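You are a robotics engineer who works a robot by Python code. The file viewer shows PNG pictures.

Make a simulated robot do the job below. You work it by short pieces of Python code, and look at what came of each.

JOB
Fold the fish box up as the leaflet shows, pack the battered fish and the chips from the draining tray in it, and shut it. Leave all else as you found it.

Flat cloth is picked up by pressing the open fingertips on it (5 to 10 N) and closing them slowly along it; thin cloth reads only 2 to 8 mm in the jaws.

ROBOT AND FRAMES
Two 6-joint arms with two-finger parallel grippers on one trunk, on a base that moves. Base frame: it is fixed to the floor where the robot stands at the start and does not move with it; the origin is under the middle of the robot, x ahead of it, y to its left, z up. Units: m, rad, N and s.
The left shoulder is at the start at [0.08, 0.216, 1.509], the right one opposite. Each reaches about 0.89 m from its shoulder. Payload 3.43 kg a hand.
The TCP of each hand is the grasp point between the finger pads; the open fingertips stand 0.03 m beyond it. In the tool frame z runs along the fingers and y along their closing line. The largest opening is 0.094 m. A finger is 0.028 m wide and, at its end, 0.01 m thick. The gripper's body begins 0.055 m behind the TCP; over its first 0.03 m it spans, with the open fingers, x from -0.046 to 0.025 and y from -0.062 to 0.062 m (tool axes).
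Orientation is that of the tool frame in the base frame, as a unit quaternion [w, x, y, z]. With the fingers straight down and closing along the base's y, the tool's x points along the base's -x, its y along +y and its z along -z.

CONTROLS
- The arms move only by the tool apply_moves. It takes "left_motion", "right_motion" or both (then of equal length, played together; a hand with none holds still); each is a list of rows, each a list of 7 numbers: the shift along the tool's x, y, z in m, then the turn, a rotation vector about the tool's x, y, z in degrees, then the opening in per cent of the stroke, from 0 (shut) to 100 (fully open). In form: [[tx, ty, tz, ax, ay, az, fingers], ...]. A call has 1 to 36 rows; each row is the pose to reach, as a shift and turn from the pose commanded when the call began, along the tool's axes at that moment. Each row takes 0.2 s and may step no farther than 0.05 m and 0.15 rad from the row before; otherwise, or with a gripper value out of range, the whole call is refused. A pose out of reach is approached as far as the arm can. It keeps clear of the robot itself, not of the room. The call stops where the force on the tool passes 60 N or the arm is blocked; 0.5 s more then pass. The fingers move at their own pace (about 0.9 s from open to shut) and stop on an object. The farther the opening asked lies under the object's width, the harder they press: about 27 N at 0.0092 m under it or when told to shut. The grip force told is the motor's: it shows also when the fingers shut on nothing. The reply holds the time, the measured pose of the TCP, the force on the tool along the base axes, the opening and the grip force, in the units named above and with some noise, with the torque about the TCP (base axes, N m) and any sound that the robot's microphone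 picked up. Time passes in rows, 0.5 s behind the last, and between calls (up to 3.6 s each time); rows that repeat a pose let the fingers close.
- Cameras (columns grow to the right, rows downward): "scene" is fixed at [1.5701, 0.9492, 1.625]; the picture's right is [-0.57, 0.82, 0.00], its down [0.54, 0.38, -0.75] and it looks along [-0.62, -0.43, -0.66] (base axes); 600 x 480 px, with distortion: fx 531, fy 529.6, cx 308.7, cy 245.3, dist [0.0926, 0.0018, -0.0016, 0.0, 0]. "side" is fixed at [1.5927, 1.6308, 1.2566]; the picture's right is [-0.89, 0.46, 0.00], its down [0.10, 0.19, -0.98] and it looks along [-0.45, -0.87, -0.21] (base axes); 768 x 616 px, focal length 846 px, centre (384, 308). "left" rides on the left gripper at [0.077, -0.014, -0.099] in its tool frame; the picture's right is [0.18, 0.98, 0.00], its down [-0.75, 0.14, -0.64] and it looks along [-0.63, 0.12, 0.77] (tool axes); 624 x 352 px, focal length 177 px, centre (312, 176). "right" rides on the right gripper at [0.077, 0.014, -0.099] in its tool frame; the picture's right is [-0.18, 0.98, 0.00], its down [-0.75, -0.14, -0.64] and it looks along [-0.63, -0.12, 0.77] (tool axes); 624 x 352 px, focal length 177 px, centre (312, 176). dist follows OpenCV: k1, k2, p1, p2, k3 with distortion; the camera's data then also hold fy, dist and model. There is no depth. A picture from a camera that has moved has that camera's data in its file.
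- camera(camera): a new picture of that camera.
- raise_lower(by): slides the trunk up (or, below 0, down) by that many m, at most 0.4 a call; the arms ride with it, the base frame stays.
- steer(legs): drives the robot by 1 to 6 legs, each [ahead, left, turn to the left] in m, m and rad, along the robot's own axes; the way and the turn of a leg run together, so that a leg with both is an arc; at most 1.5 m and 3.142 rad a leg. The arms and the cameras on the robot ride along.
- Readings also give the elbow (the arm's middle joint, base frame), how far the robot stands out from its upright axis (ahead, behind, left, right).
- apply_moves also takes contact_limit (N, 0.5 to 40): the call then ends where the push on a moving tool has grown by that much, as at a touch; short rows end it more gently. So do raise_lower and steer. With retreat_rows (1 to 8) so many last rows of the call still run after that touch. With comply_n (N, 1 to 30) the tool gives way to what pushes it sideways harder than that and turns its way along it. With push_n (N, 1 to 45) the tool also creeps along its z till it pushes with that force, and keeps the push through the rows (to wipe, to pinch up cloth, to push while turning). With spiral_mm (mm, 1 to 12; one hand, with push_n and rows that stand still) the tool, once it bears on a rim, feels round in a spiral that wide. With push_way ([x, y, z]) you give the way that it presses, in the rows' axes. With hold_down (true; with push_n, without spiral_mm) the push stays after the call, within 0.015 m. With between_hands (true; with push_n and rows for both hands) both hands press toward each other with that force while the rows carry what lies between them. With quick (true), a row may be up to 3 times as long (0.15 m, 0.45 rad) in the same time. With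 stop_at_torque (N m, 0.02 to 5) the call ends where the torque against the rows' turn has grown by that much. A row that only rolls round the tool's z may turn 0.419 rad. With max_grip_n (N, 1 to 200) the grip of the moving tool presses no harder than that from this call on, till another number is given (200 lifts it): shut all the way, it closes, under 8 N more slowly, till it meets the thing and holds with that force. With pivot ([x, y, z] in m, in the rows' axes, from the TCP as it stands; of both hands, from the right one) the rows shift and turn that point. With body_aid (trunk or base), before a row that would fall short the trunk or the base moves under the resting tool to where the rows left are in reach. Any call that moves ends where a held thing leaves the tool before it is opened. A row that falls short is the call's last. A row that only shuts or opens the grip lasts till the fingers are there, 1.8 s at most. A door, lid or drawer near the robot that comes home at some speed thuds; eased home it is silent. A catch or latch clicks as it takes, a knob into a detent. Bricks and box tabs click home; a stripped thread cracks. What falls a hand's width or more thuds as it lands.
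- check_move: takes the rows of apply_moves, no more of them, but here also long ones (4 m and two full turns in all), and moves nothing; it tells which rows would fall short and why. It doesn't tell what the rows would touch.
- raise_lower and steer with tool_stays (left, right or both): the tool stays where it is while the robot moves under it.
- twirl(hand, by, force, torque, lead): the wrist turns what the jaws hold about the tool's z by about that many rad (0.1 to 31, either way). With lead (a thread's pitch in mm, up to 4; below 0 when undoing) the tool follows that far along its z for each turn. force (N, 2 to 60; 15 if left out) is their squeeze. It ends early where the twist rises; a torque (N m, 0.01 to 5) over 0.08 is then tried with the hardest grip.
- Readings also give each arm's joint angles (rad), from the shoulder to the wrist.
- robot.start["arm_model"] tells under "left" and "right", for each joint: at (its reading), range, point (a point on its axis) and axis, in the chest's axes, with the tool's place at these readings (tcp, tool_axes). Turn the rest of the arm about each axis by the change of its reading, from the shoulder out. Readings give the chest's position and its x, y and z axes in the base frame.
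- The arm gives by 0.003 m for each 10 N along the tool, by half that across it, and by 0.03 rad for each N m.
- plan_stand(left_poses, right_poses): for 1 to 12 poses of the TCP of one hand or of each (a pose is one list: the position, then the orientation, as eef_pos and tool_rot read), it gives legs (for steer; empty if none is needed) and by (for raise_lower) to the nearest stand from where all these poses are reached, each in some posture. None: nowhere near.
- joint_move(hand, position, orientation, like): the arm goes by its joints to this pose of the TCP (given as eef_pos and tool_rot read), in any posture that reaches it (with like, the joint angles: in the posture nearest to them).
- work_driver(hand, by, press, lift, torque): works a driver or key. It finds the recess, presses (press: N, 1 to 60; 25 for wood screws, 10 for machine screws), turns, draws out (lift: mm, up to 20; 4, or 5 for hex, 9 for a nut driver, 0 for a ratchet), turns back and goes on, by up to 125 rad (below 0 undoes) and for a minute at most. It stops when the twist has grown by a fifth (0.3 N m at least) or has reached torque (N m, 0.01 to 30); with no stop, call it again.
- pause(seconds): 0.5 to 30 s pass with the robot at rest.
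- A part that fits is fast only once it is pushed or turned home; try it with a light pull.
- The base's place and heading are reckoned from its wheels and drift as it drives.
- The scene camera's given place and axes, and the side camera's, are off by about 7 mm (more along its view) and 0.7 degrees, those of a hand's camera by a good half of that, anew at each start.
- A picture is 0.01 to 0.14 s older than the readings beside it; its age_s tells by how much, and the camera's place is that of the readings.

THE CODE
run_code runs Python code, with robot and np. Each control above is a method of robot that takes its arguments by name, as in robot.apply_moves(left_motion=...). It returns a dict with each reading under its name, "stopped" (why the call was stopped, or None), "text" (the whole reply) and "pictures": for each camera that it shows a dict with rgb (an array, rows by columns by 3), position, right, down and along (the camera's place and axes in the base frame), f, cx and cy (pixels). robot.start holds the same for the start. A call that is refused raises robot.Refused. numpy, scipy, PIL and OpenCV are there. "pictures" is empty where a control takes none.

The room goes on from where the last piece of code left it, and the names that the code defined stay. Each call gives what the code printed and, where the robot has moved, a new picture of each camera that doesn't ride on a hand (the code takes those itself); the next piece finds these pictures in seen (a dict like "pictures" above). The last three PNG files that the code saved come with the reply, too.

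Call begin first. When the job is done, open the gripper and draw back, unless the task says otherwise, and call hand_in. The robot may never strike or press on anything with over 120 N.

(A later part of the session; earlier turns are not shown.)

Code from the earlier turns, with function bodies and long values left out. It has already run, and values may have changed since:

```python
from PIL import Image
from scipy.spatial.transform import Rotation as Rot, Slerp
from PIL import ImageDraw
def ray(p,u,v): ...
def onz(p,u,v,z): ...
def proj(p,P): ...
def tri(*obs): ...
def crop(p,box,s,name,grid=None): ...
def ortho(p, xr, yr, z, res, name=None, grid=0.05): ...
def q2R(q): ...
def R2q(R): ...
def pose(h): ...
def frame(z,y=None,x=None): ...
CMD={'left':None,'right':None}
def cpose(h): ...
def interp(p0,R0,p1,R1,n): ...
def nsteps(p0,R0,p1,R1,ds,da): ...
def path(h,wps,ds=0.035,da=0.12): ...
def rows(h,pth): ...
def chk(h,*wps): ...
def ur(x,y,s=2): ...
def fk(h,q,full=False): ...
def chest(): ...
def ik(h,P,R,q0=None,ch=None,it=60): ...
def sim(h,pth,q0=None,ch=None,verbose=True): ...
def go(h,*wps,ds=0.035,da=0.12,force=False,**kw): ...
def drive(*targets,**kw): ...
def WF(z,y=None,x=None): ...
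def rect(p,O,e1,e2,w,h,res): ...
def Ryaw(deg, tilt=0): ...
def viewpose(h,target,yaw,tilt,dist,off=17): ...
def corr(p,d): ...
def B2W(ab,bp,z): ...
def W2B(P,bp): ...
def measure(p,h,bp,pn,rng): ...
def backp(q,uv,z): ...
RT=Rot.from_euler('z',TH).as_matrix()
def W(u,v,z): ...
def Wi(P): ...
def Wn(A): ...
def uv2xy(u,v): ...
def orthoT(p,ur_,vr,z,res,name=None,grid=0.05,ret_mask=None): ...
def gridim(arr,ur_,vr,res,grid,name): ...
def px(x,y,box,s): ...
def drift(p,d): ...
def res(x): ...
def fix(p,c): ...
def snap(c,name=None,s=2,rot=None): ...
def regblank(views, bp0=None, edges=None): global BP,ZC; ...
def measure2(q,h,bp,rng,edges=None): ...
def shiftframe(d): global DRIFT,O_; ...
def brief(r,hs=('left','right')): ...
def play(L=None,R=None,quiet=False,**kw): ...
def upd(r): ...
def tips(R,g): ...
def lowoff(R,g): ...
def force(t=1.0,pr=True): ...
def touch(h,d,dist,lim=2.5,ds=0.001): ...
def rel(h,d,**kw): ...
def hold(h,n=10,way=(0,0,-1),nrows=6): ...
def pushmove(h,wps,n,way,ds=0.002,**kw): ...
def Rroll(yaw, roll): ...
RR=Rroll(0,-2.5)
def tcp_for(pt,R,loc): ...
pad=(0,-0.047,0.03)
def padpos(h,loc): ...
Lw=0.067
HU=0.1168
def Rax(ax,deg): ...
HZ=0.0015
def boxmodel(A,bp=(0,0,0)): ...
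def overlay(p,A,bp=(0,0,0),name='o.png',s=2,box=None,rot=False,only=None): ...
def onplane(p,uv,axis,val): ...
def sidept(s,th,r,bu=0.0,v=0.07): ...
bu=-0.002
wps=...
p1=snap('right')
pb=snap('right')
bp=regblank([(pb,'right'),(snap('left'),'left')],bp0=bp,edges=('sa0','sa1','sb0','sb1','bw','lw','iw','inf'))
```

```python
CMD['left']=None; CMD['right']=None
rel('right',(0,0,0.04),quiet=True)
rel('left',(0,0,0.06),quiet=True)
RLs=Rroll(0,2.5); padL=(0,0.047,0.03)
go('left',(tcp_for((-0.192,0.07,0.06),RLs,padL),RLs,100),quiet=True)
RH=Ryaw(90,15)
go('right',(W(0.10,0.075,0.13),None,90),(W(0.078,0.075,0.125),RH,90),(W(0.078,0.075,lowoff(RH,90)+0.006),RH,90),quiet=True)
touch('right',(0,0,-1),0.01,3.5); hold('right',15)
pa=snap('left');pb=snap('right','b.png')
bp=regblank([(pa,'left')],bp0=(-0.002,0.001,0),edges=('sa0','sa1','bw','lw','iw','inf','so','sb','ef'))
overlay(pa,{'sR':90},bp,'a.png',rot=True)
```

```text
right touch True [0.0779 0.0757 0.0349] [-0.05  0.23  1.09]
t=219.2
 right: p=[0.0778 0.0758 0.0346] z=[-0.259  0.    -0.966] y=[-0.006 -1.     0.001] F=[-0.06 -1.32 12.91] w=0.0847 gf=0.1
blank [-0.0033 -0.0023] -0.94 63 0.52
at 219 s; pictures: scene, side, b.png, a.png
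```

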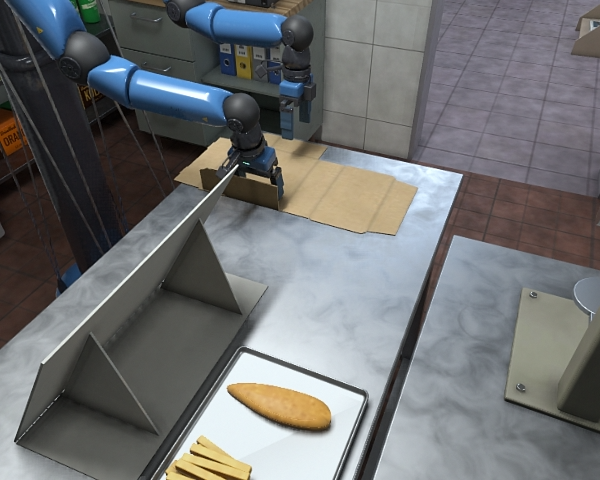

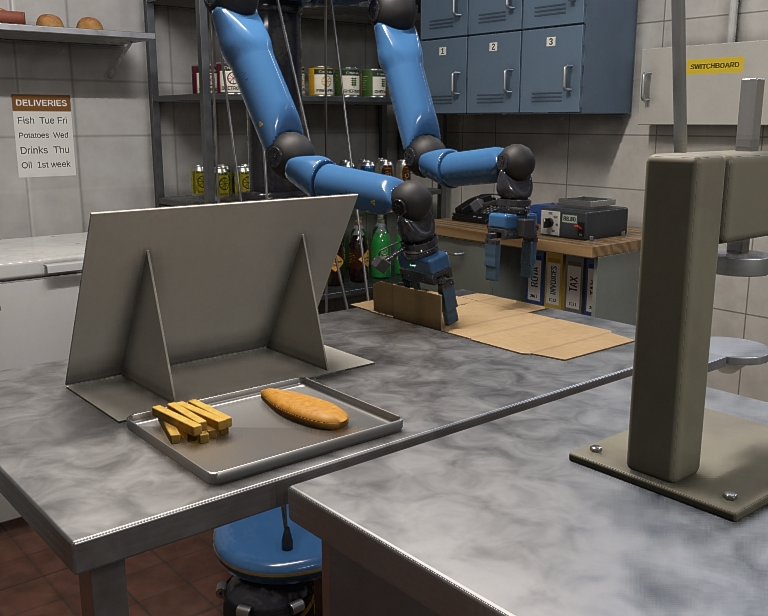

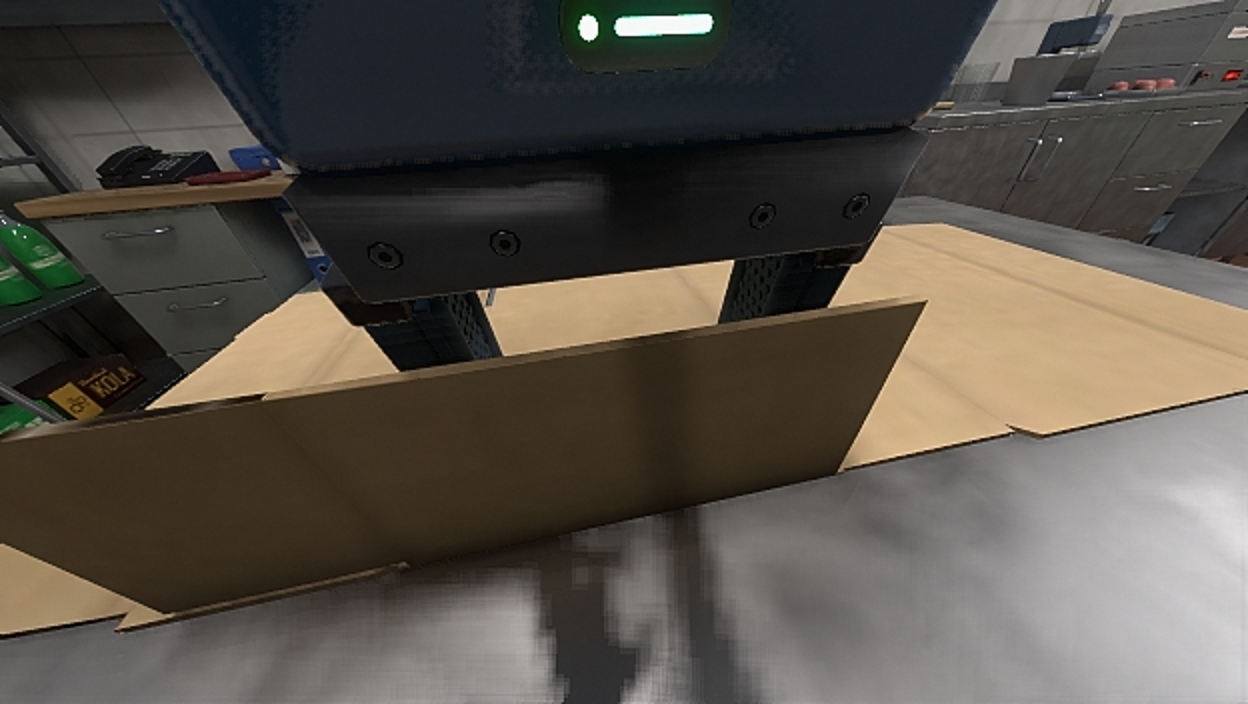

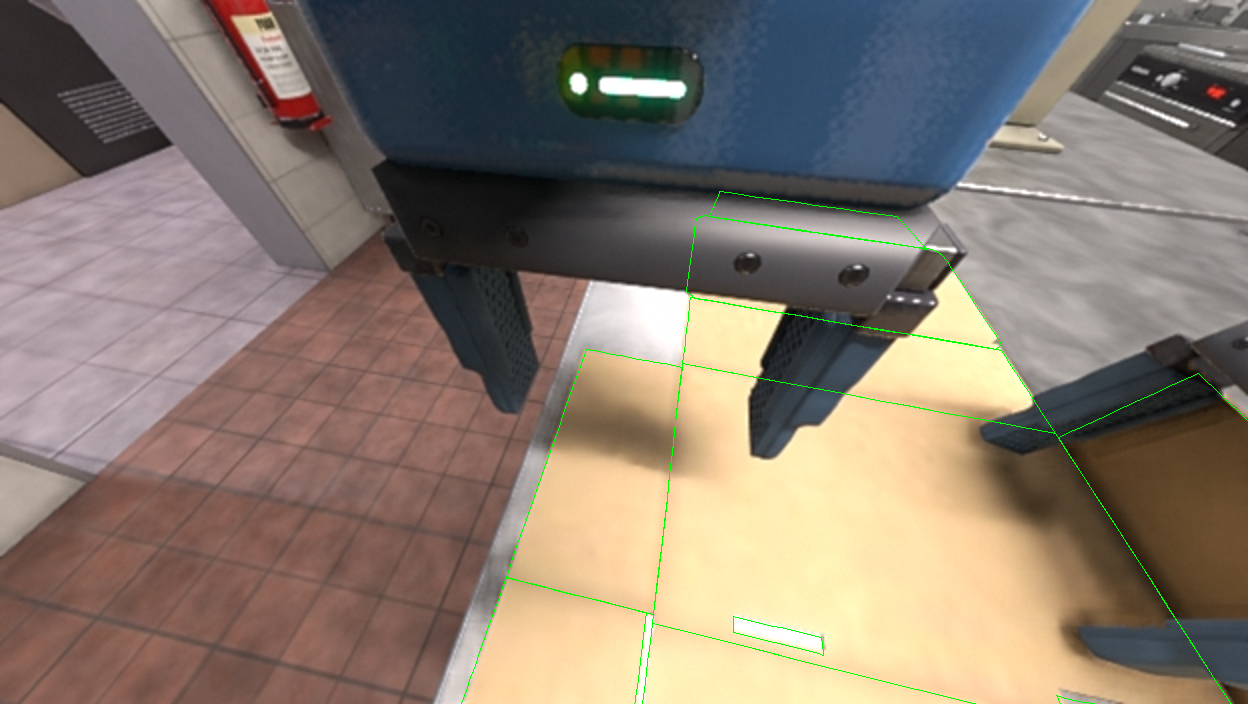

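```python
go('left',(tcp_for((-0.191,0.07,0.008),RLs,padL),RLs),quiet=True)
go('left',(tcp_for((-0.191,0.07,0.0003),RLs,padL),RLs),ds=0.002,quiet=True)
F=force(0.5,False); print(padpos('left',padL),F['left'].round(1))
for k in range(14):
    rel('left',(0.001,0,0),quiet=True); F=force(0.5,False); print(padpos('left',padL),F['left'].round(1),F['right'].round(1))
    if F['left'][0]<-5.5: break
p0,R0=cpose('left')
if F['left'][0]<-5.5:
  for zz in (0.003,0.006,0.010,0.015,0.023):
    du=(Lw-np.sqrt(Lw**2-zz**2))+0.0002
    go('left',(p0+RT@np.array([du,0,zz]),R0),ds=0.001,quiet=True); F=force(0.5,False); print(padpos('left',padL),F['left'].round(1),F['right'].round(1))
pa=snap('left','a.png')
```

```text
[-0.1883  0.0705 -0.0005] [ 1.2 -1.8  9.3]
[-0.1883  0.0706 -0.0004] [-1.2 -0.7  9.6] [-0.2 -0.5 14.1]
[-0.1881  0.0706 -0.0004] [-3.4 -1.3 10.4] [ 0.7  0.1 13.4]
[-0.1881  0.0706 -0.0005] [-6. -2. 10.] [ 1.  -0.3 15.6]
[-0.1871  0.0705 -0.0008] [-2.6 -0.1  3.2] [ 0.4 -1.6 15. ]
[-0.1864  0.0694  0.0019] [-0.9 -0.3  0.3] [ 0.2 -2.2 15. ]
[-0.1851  0.0698  0.0046] [ 0.2 -0.7 -0.1] [-0.2 -1.9 15. ]
[-0.1841  0.0693  0.0102] [ 0.1 -0.3  0.2] [-0.1 -1.9 14.8]
[-0.1816  0.0714  0.0174] [-0.4 -0.3 -0.2] [ 0.1 -1.7 15. ]
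at 234 s; pictures: scene, side, a.png
```

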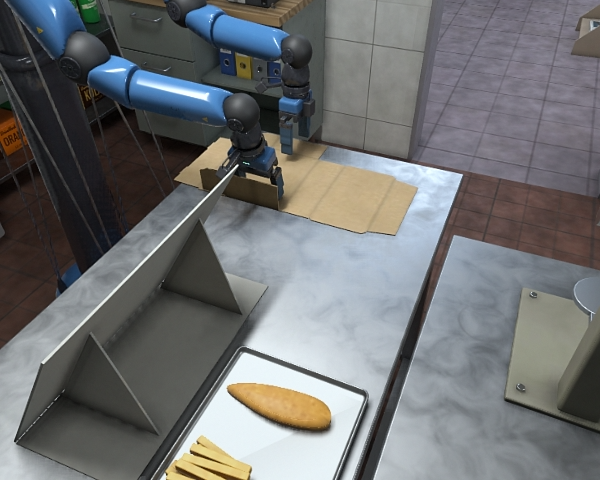

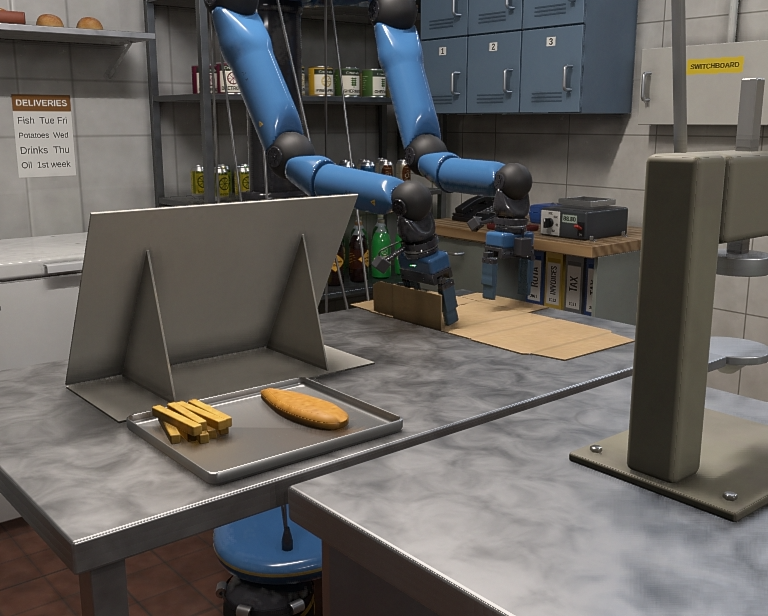

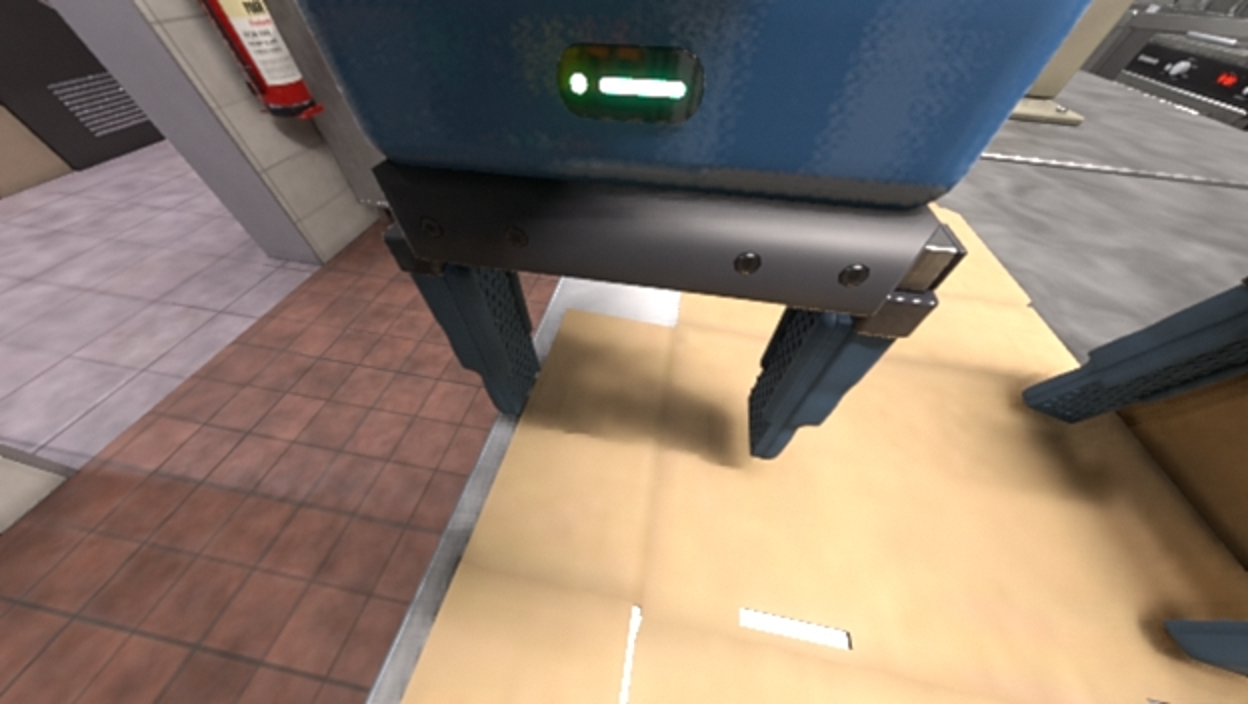

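```python
def sync(h,t=0.5):
    upd(robot.pause(seconds=t)); CMD[h]=None
def edge_contact(h,R,loc,start,d,target=5.5,nmax=16):
    go(h,(tcp_for((start[0],start[1],0.008),R,loc),R),quiet=True); sync(h)
    go(h,(tcp_for((start[0],start[1],0.0012),R,loc),R),ds=0.002,quiet=True)
    d=np.array(d,float)
    for k in range(nmax):
        F=force(0.5,False)[h]; P=padpos(h,loc); print(P,F.round(1))
        if -F@d>target and F[2]<2.5: return True
        dz=0.0005 if F[2]>1.5 else (-0.0005 if P[2]>0.0002 else 0)
        rel(h,d*(0.001 if -F@d<target else 0)+np.array([0,0,dz]),quiet=True)
    return False
ok=edge_contact('left',RLs,padL,(-0.190,0.07),(1,0,0))
p0,R0=cpose('left')
if ok:
  for zz in (0.003,0.006,0.010,0.015,0.023):
    du=(Lw-np.sqrt(Lw**2-zz**2))+0.0002
    go('left',(p0+RT@np.array([du,0,zz]),R0),ds=0.001,quiet=True); F=force(0.5,False); print(padpos('left',padL),F['left'].round(1),F['right'].round(1))
pa=snap('left','a.png')
```

```text
[-0.1916  0.0706  0.0008] [ 0.5  0.1 -0.1]
[-0.1909  0.0713  0.0004] [ 0.  -0.1  0.1]
[-0.1905  0.0698 -0.0007] [-0.2  0.   0. ]
[-0.1903  0.07   -0.0008] [-0.6 -0.4  0.2]
[-0.1882  0.0704  0.0005] [-0.3  0.3 -0. ]
[-0.1865  0.0699 -0.0003] [-0.3  0.   0.4]
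[-0.1865  0.0711  0.0004] [-3.1 -0.1  1. ]
[-0.1864  0.0712  0.0004] [-4.2  0.2  0.3]
[-0.1863  0.0712  0.0004] [-6.4  0.2  0.8]
[-0.1854  0.0704  0.0013] [-6.3  0.3 -0.2] [ 1.8 -1.7 15. ]
[-0.1854  0.0697  0.0049] [-6.3  0.6 -1.1] [ 2.  -2.1 14.7]
[-0.1848  0.0711  0.0085] [-6.3  0.4 -0.8] [ 2.  -1.9 14.9]
[-0.1835  0.0705  0.0137] [-6.4  1.1 -0.8] [ 2.5 -2.  15.7]
[-0.1811  0.0704  0.0221] [-5.4  0.2 -0.9] [ 2.6 -1.7 15.2]
at 253 s; pictures: scene, side, a.png
```

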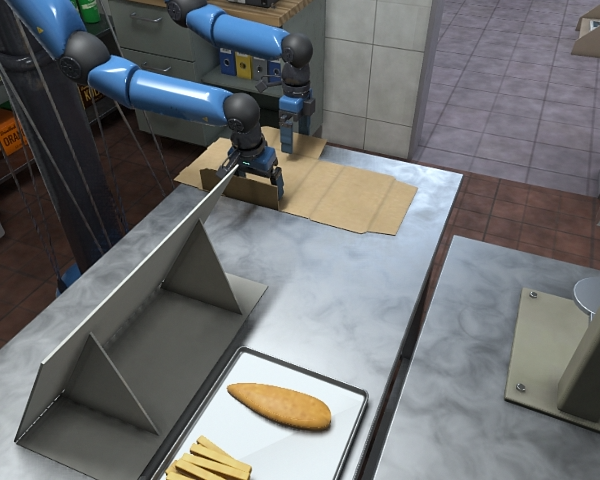

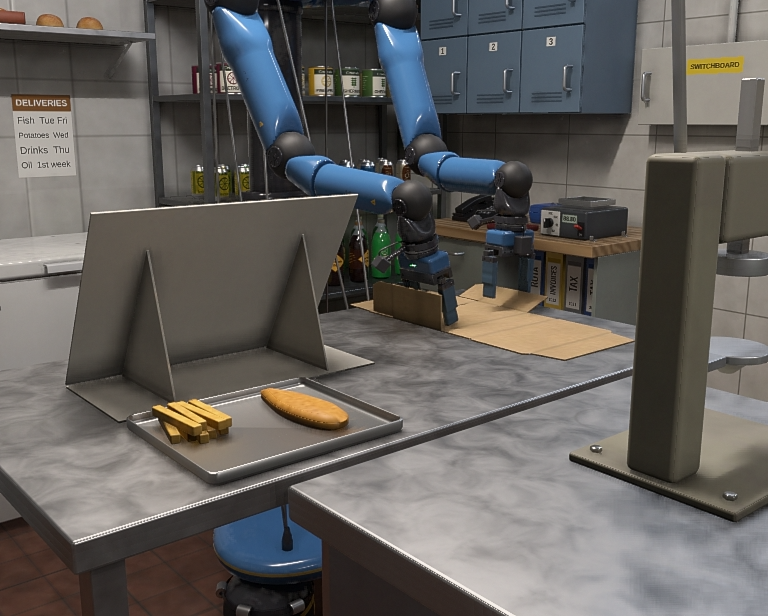

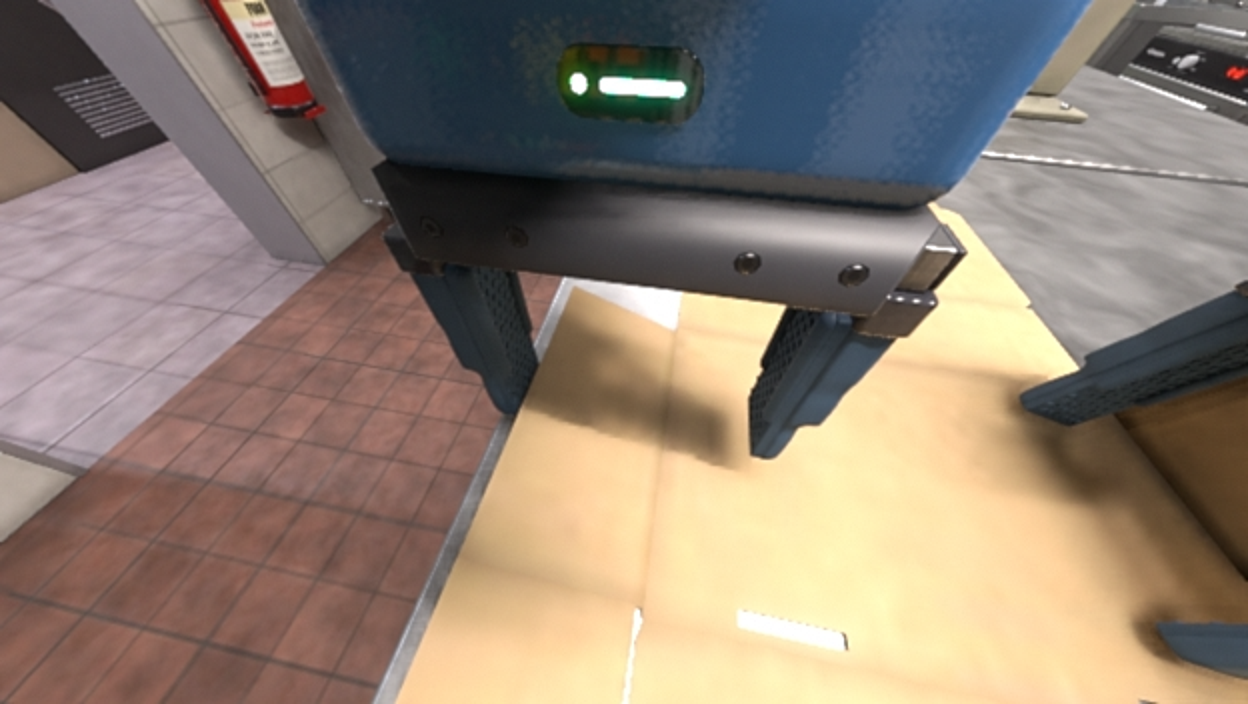

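```python
for th in (30,40,50):
    t=np.radians(th); du=Lw*(1-np.cos(t))-0.0002; zz=Lw*np.sin(t)
    go('left',(p0+RT@np.array([du,0,zz]),R0),ds=0.002,quiet=True)
F=force(0.5,False); print(padpos('left',padL),F['left'].round(1),F['right'].round(1))
# pad positions are now commanded about 3 mm inward of what I assume is measured; re-base on the measured pose plus the load
off=Wi(cpose('left')[0])-Wi(pose('left')[0]); print('cmd-meas',off)
bu=-0.002
wps=[(tcp_for((uu,0.07,zz),RLs,padL),RLs) for uu,zz in((-0.151,0.055),(-0.138,0.054))]+[(tcp_for(sidept(-1,th,0.053,bu),RLs,padL),RLs) for th in (90,100,110,120,130)]
go('left',*wps,ds=0.003,quiet=True); force(1.0); print(padpos('left',padL))
p1=snap('left')
go('left',*[(tcp_for(sidept(-1,th,0.053,bu),RLs,padL),RLs) for th in (115,100,85)],(tcp_for((-0.158,0.07,0.053),RLs,padL),RLs),ds=0.008,quiet=True); force(1.0)
pa=snap('left')
bp=regblank([(pa,'left')],bp0=bp,edges=('sa0','sa1','bw','lw','iw','inf'))
bp[1]=-0.001
overlay(p1,{'sR':90,'sL':130},bp,'a.png',rot=True);overlay(pa,{'sR':90,'sL':90},bp,'b.png',rot=True)
```

```text
[-0.1613  0.0704  0.0507] [-4.   0.1  1. ] [ 2.2 -1.4 15.2]
cmd-meas [ 0.0027 -0.0006 -0.0003]
F {'left': array([-1.6 ,  0.02,  2.74]), 'right': array([ 1.78, -0.73, 14.83])} {'left': array([-0.0415,  0.0703,  0.0773]), 'right': array([0.0784, 0.0761, 0.0345])}
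[-0.0873  0.0701  0.0456]
F {'left': array([-0.06, -0.15, -0.05]), 'right': array([ 1.27, -1.26, 15.3 ])} {'left': array([-0.1135,  0.0701,  0.0861]), 'right': array([0.0784, 0.0761, 0.0345])}
Traceback (most recent call last):
  File "code38", line 14, in <module>
    bp=regblank([(pa,'left')],bp0=bp,edges=('sa0','sa1','bw','lw','iw','inf'))
  File "code22", line 19, in regblank
    s=least_squares(res,bp,loss='soft_l1',f_scale=0.7,x_scale=0.001); bp=s.x
  File "code22", line 18, in res
    return np.concatenate(out)*1000
           ~~~~~~~~~~~~~~^^^^^
ValueError: need at least one array to concatenate
at 269 s; pictures: scene, side
```

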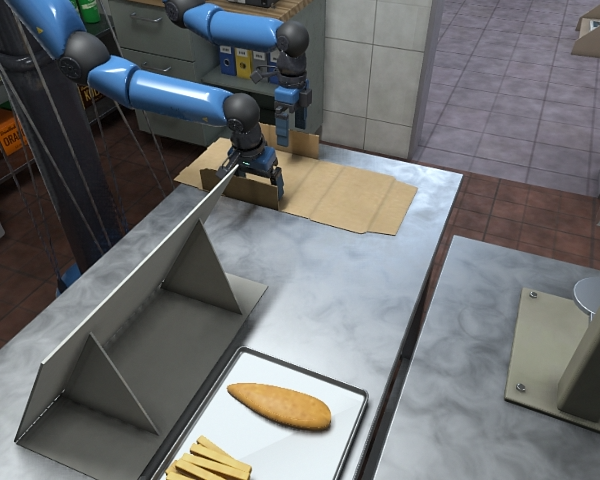

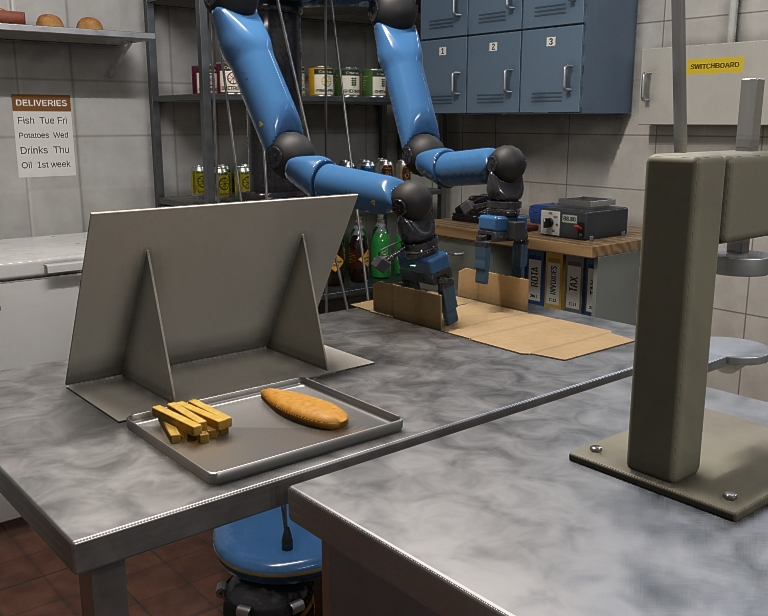

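```python
bp=np.array([-0.002,-0.001,-0.003])
overlay(p1,{'sR':90,'sL':125},bp,'a.png',rot=True);overlay(pa,{'sR':90,'sL':90},bp,'b.png',rot=True)
overlay(fix(seen['side'],'side'),{'sR':90,'sL':90},bp,'c.png',s=4,box=(330,240,650,380))
```

```text
at 269 s; pictures: a.png, b.png, c.png
```

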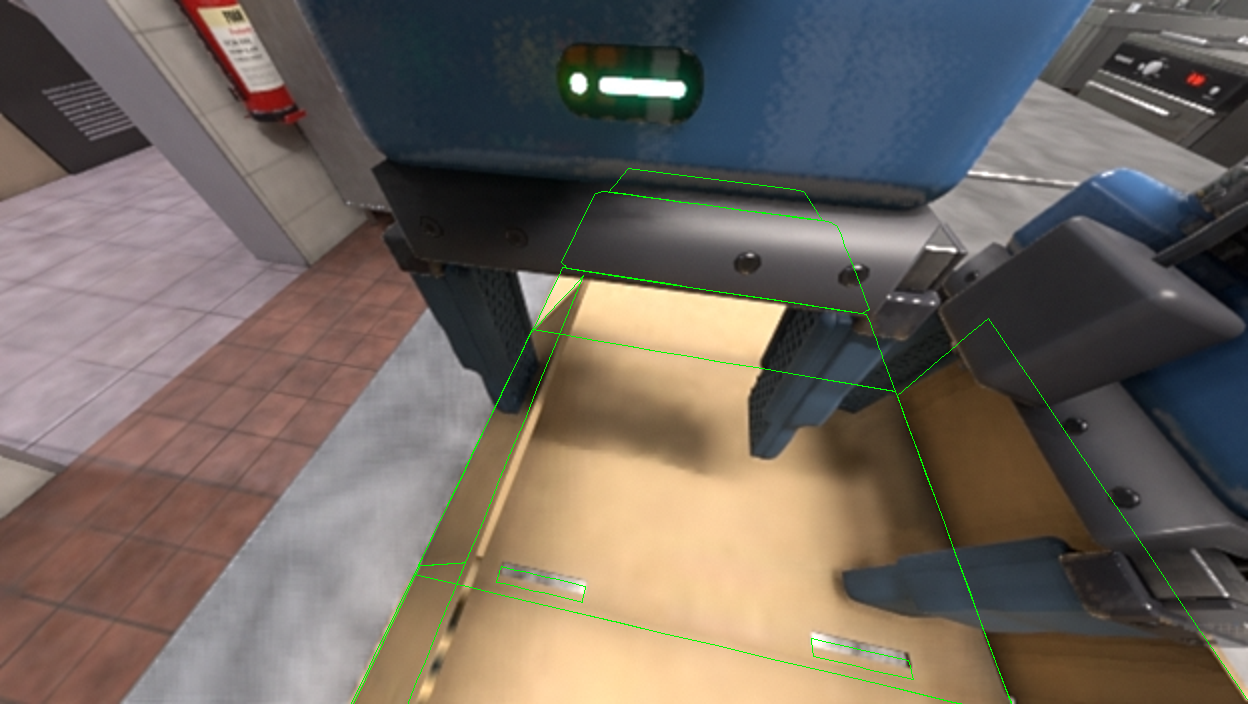

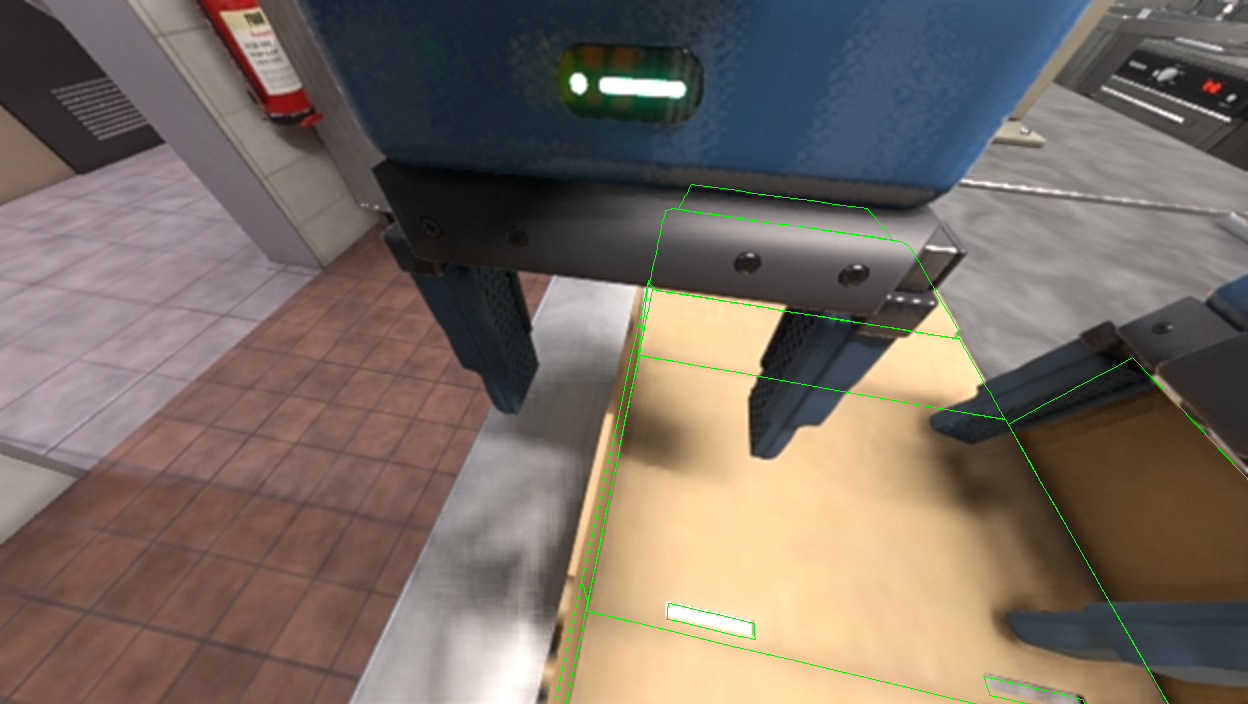

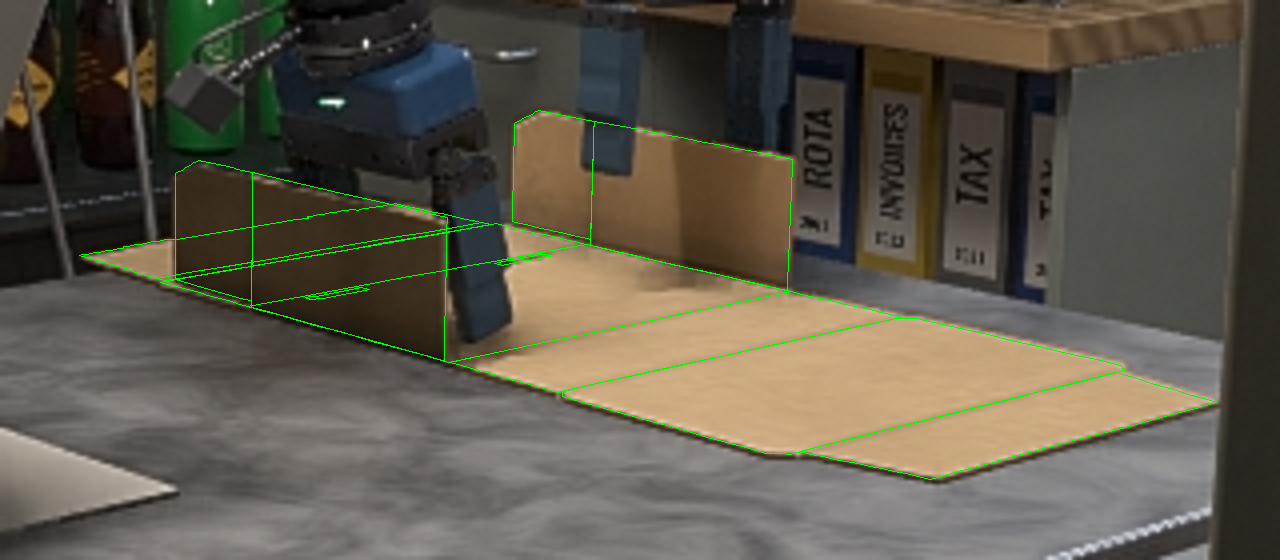

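```python
def earpose(s,phi,r=0.042,z=0.040,gap=0.0):
    f=np.radians(phi); d=np.array([-s*np.sin(f),-np.cos(f)]); n=np.array([-s*np.cos(f),np.sin(f)])
    c=np.array([s*HU+bp[0],0.004+bp[1]])+r*d-n*(0.017+gap)
    return (W(c[0],c[1],z),Ryaw(s*(90-phi)))
rel('left',(0,0,0.04),quiet=True); sync('left')
P,R=earpose(-1,0,gap=0.008)
go('left',(P+[0,0,0.085],R,0),quiet=True); sync('left'); go('left',(P,R,0),ds=0.015,quiet=True)
for a,b in((0,30),(30,60),(60,90),(90,110)):
    go('left',*[earpose(-1,ph) for ph in np.arange(a,b+1,5)],quiet=True); F=force(0.5,False); print(b,F['left'].round(1),F['right'].round(1))
p1=snap('left')
go('left',*[earpose(-1,ph) for ph in np.arange(105,39,-5)],quiet=True); force(0.5)
p2=snap('left')
go('left',*[earpose(-1,ph) for ph in np.arange(45,111,5)],quiet=True); force(2);force(25);force(2)
go('left',*[earpose(-1,ph) for ph in np.arange(105,39,-5)],quiet=True); force(0.5)
p3=snap('left')
A={'sR':90,'sL':88}
overlay(p1,{**A,'eL':110},bp,'a.png',rot=True);overlay(p2,{**A,'eL':72},bp,'b.png',rot=True);overlay(p3,{**A,'eL':72},bp,'c.png',rot=True)
```

```text
30 [-0.7 -0.8  0.1] [ 1.2 -1.3 15.1]
60 [-0.6 -0.4 -0.1] [ 1.1 -0.8 14.6]
90 [ 0.3 -0.6  0.1] [ 1.1 -0.7 14.6]
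110 [-0.  -0.4  0.3] [ 1.3 -0.7 15.2]
F {'left': array([ 0.36, -0.08, -0.14]), 'right': array([ 1.07, -1.23, 15.06])} {'left': array([-0.1051, -0.0405,  0.0392]), 'right': array([0.0788, 0.0777, 0.0338])}
F {'left': array([ 0.01, -0.45,  0.08]), 'right': array([ 0.89, -0.78, 14.85])} {'left': array([-0.072 ,  0.0014,  0.0377]), 'right': array([0.0788, 0.0777, 0.0339])}
F {'left': array([ 0.01, -0.36,  0.16]), 'right': array([ 1.02, -0.84, 15.05])} {'left': array([-0.072 ,  0.0015,  0.0377]), 'right': array([0.0787, 0.0778, 0.0339])}
F {'left': array([ 0.04, -0.39, -0.07]), 'right': array([ 1.02, -0.66, 14.88])} {'left': array([-0.072 ,  0.0015,  0.0377]), 'right': array([0.0787, 0.0778, 0.0339])}
F {'left': array([-0.16, -0.16, -0.44]), 'right': array([ 1.23, -0.93, 15.24])} {'left': array([-0.1039, -0.0397,  0.0382]), 'right': array([0.0787, 0.0778, 0.0339])}
at 324 s; pictures: scene, side, a.png, b.png, c.png
```

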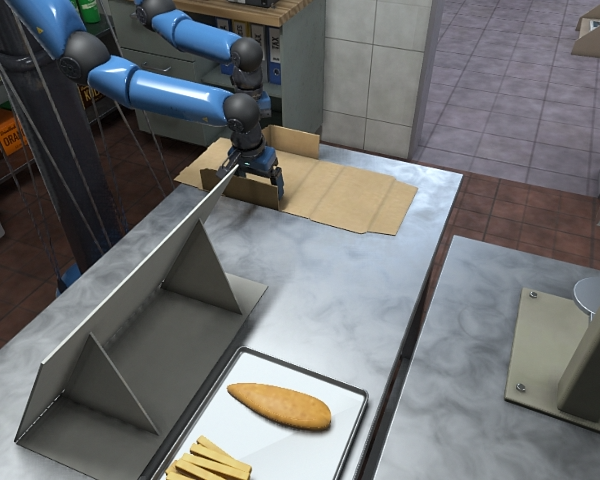

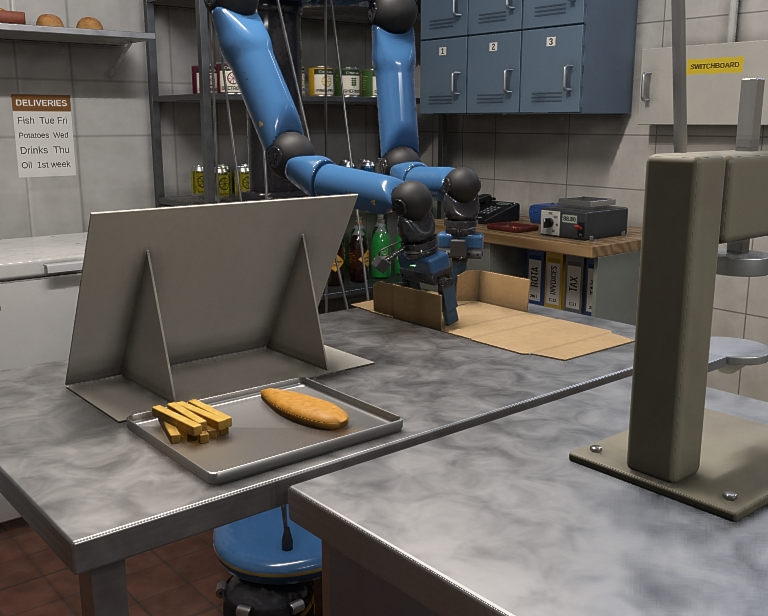

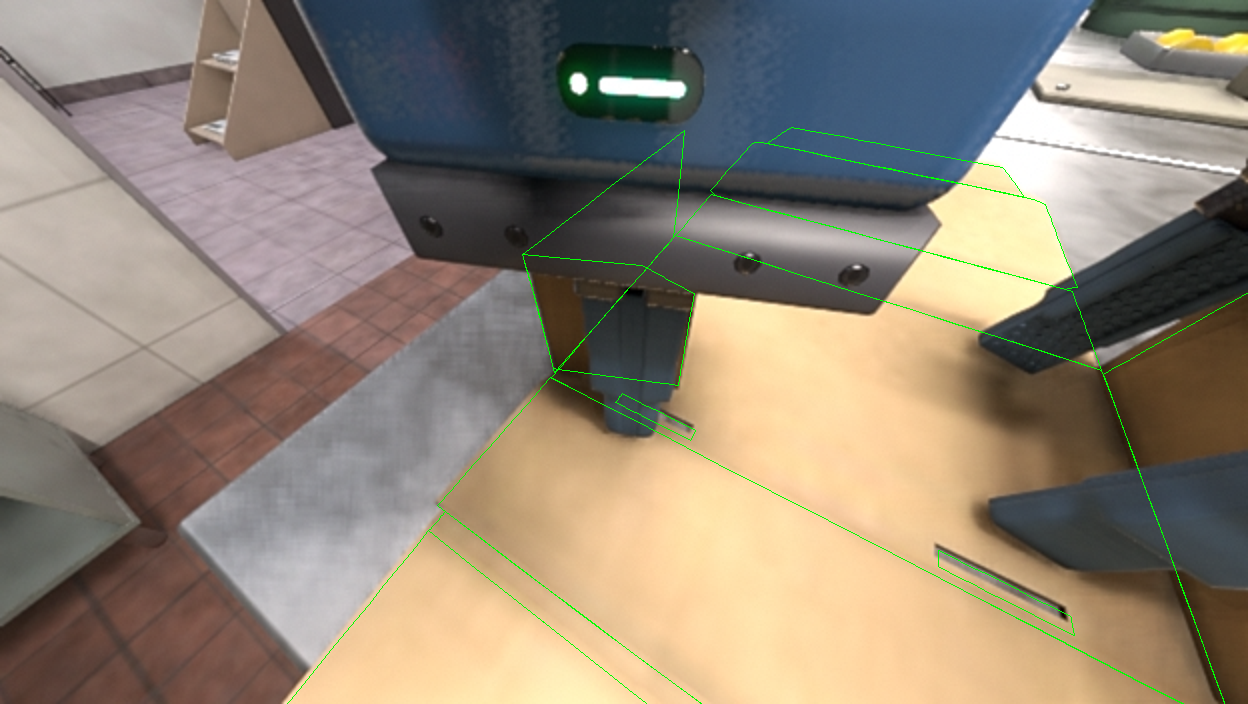

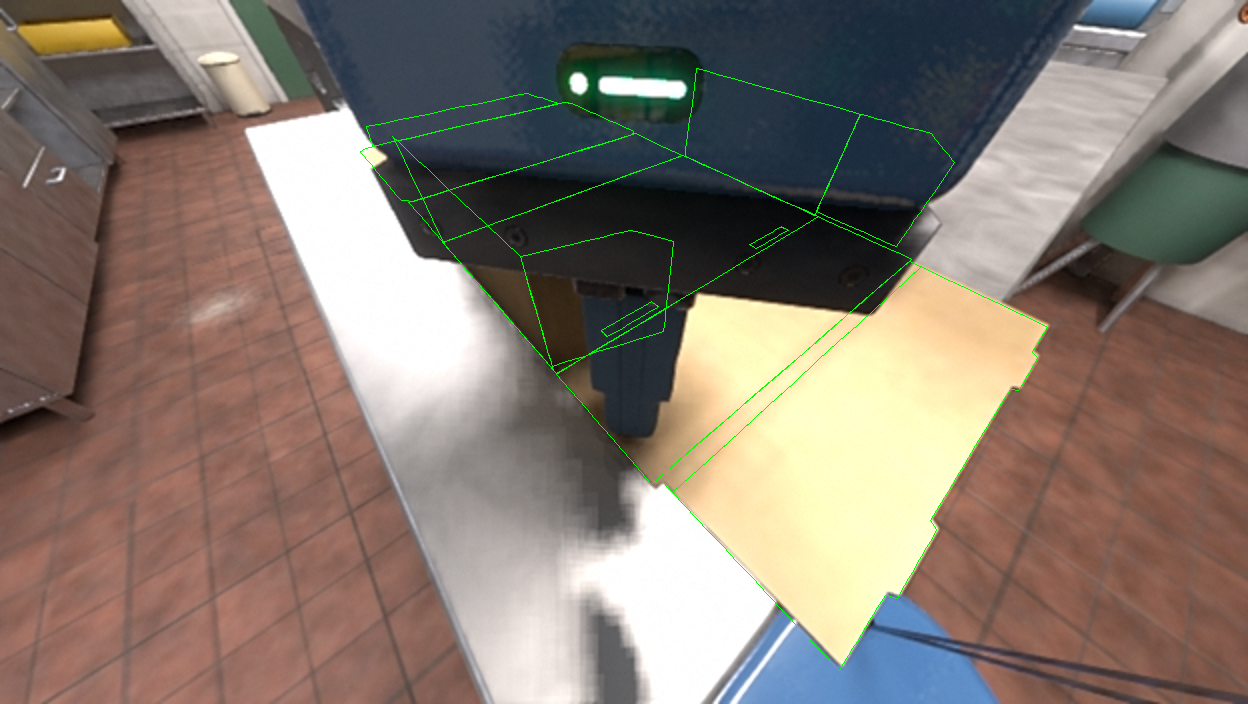

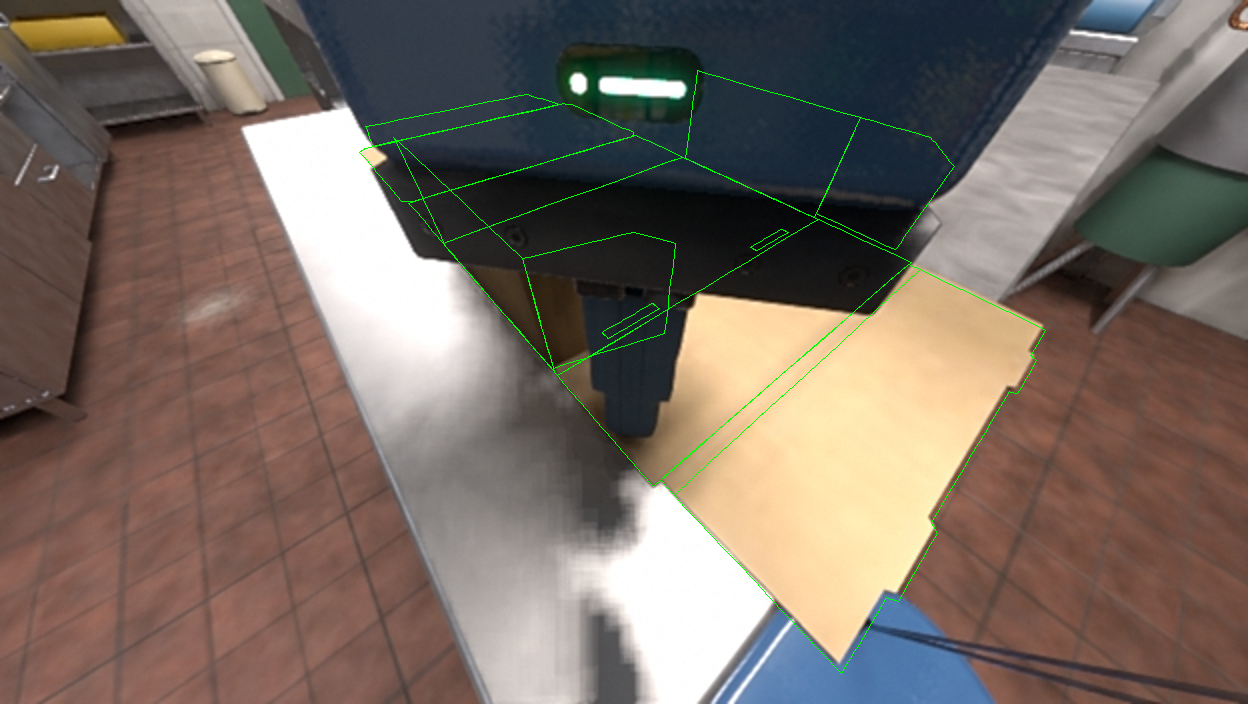

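```python
ims=[]
for p in (p2,p3):
    im=Image.fromarray(p['rgb']).crop((310,140,380,220)).resize((630,720),Image.BICUBIC).rotate(180); ims.append(np.clip(np.array(im).astype(float)*1.6,0,255).astype(np.uint8))
Image.fromarray(np.hstack(ims)).save('a.png')
rel('left',(0,0,0.08),quiet=True)
go('left',(W(-0.10,0.02,0.125),Ryaw(0),100),quiet=True); sync('left')
pa=snap('left'); overlay(pa,{**A,'eL':80},bp,'b.png',rot=True)
```

```text
at 328 s; pictures: scene, side, a.png, b.png
```

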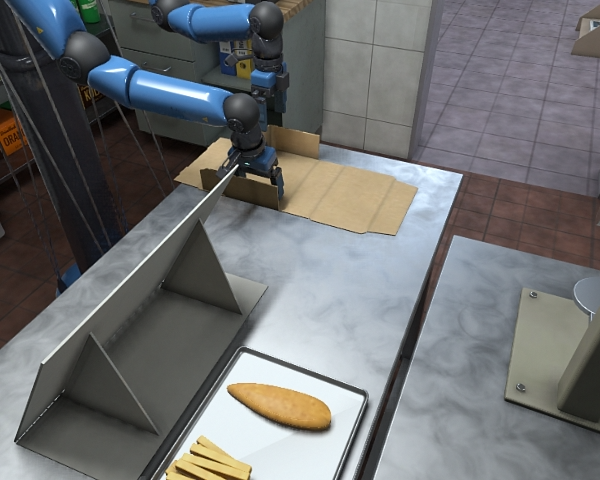

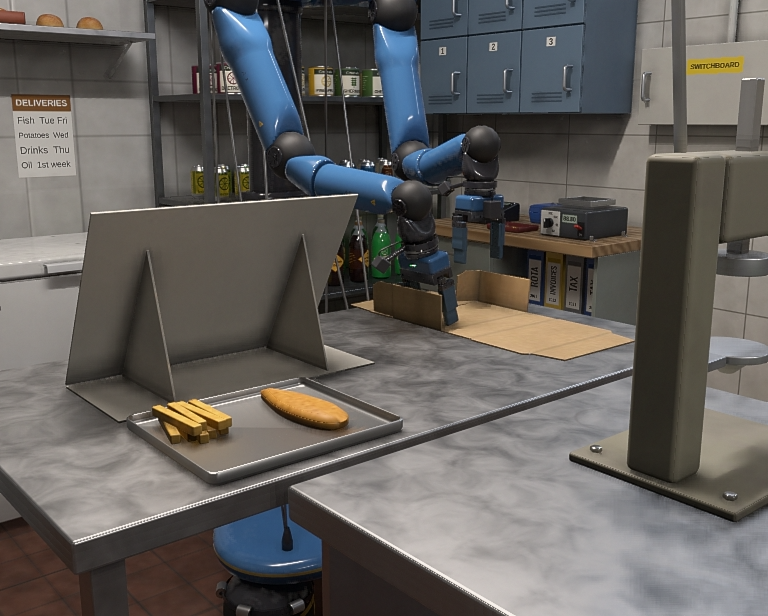

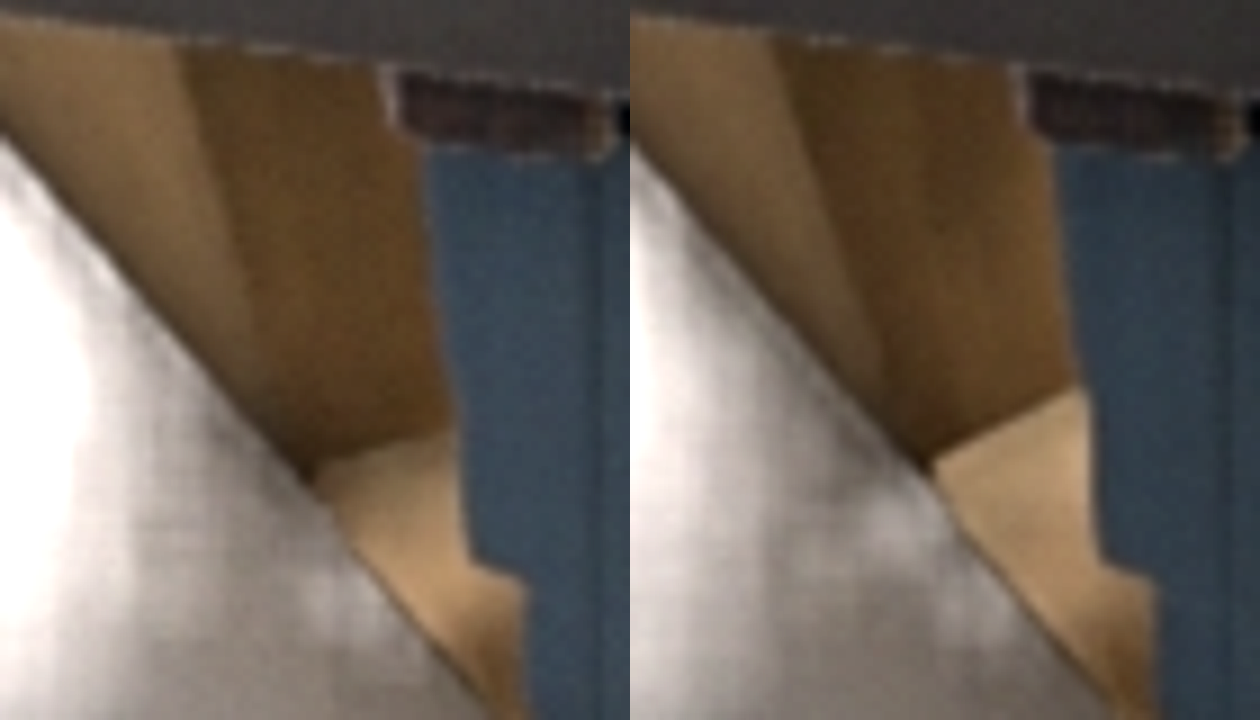

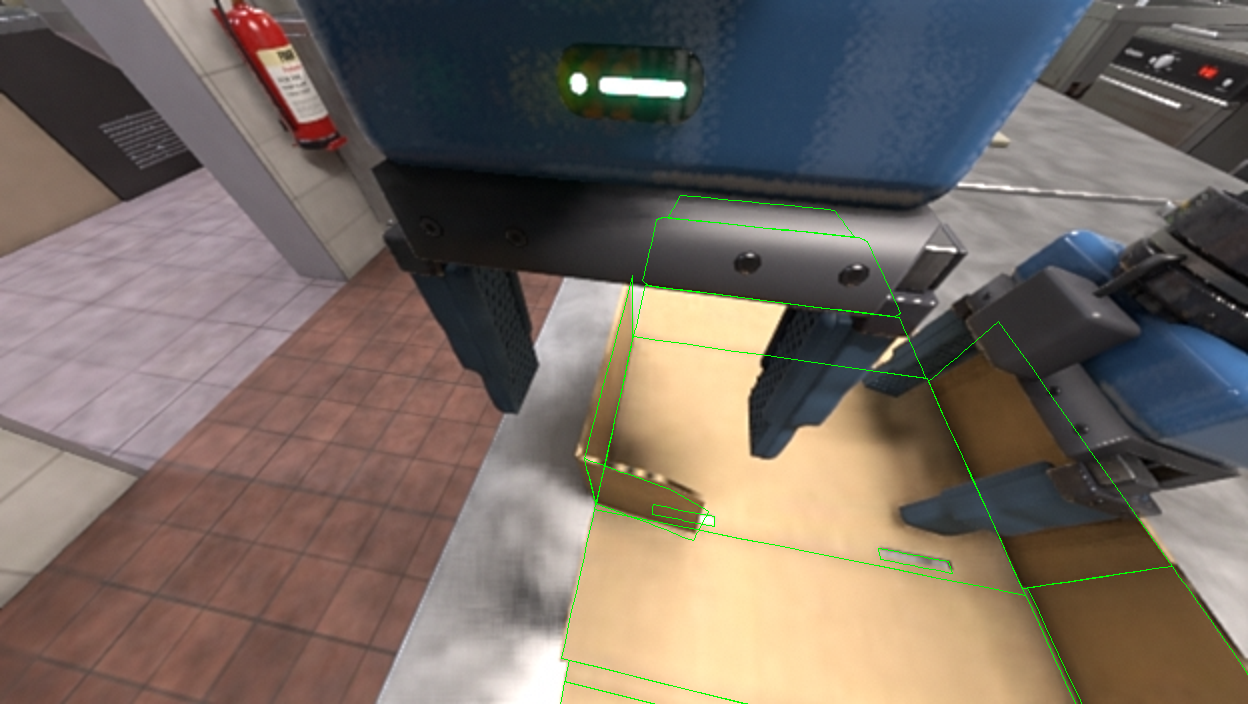

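```python
CMD['right']=None
rel('right',(0,0,0.09),quiet=True); sync('right')
P,R=earpose(1,0,gap=0.008)
go('right',(P+[0,0,0.085],R,0),quiet=True)
LH=Ryaw(-90,15)
go('left',(W(-0.08,0.08,0.125),LH,85),(W(-0.08,0.08,lowoff(LH,85)+0.006),LH,85),quiet=True)
touch('left',(0,0,-1),0.01,3.5); hold('left',15)
sync('right'); go('right',(P,R,0),ds=0.015,quiet=True)
go('right',*[earpose(1,ph) for ph in np.arange(0,116,5)],quiet=True); force(10)
go('right',*[earpose(1,ph) for ph in np.arange(110,49,-5)],quiet=True)
rel('right',(0,0,0.08),quiet=True)
go('right',(W(0.10,0.02,0.125),Ryaw(0),100),quiet=True); sync('right')
pb=snap('right'); A={'sR':90,'sL':87,'eL':82,'eR':82}; overlay(pb,A,bp,'b.png',rot=True)
```

```text
left touch True [-0.0799  0.0793  0.0361] [-0.45  0.5   0.72]
t=339.1
 left: p=[-0.0799  0.0793  0.0357] z=[ 0.259  0.    -0.966] y=[0.002 1.    0.001] F=[-1.58 -1.28 12.73] w=0.08 gf=0.2
F {'left': array([-1.4 , -1.34, 14.73]), 'right': array([ 0.07, -0.52,  0.04])} {'left': array([-0.0798,  0.0795,  0.0358]), 'right': array([0.0694, 0.0058, 0.0398])}
at 363 s; pictures: scene, side, b.png
```

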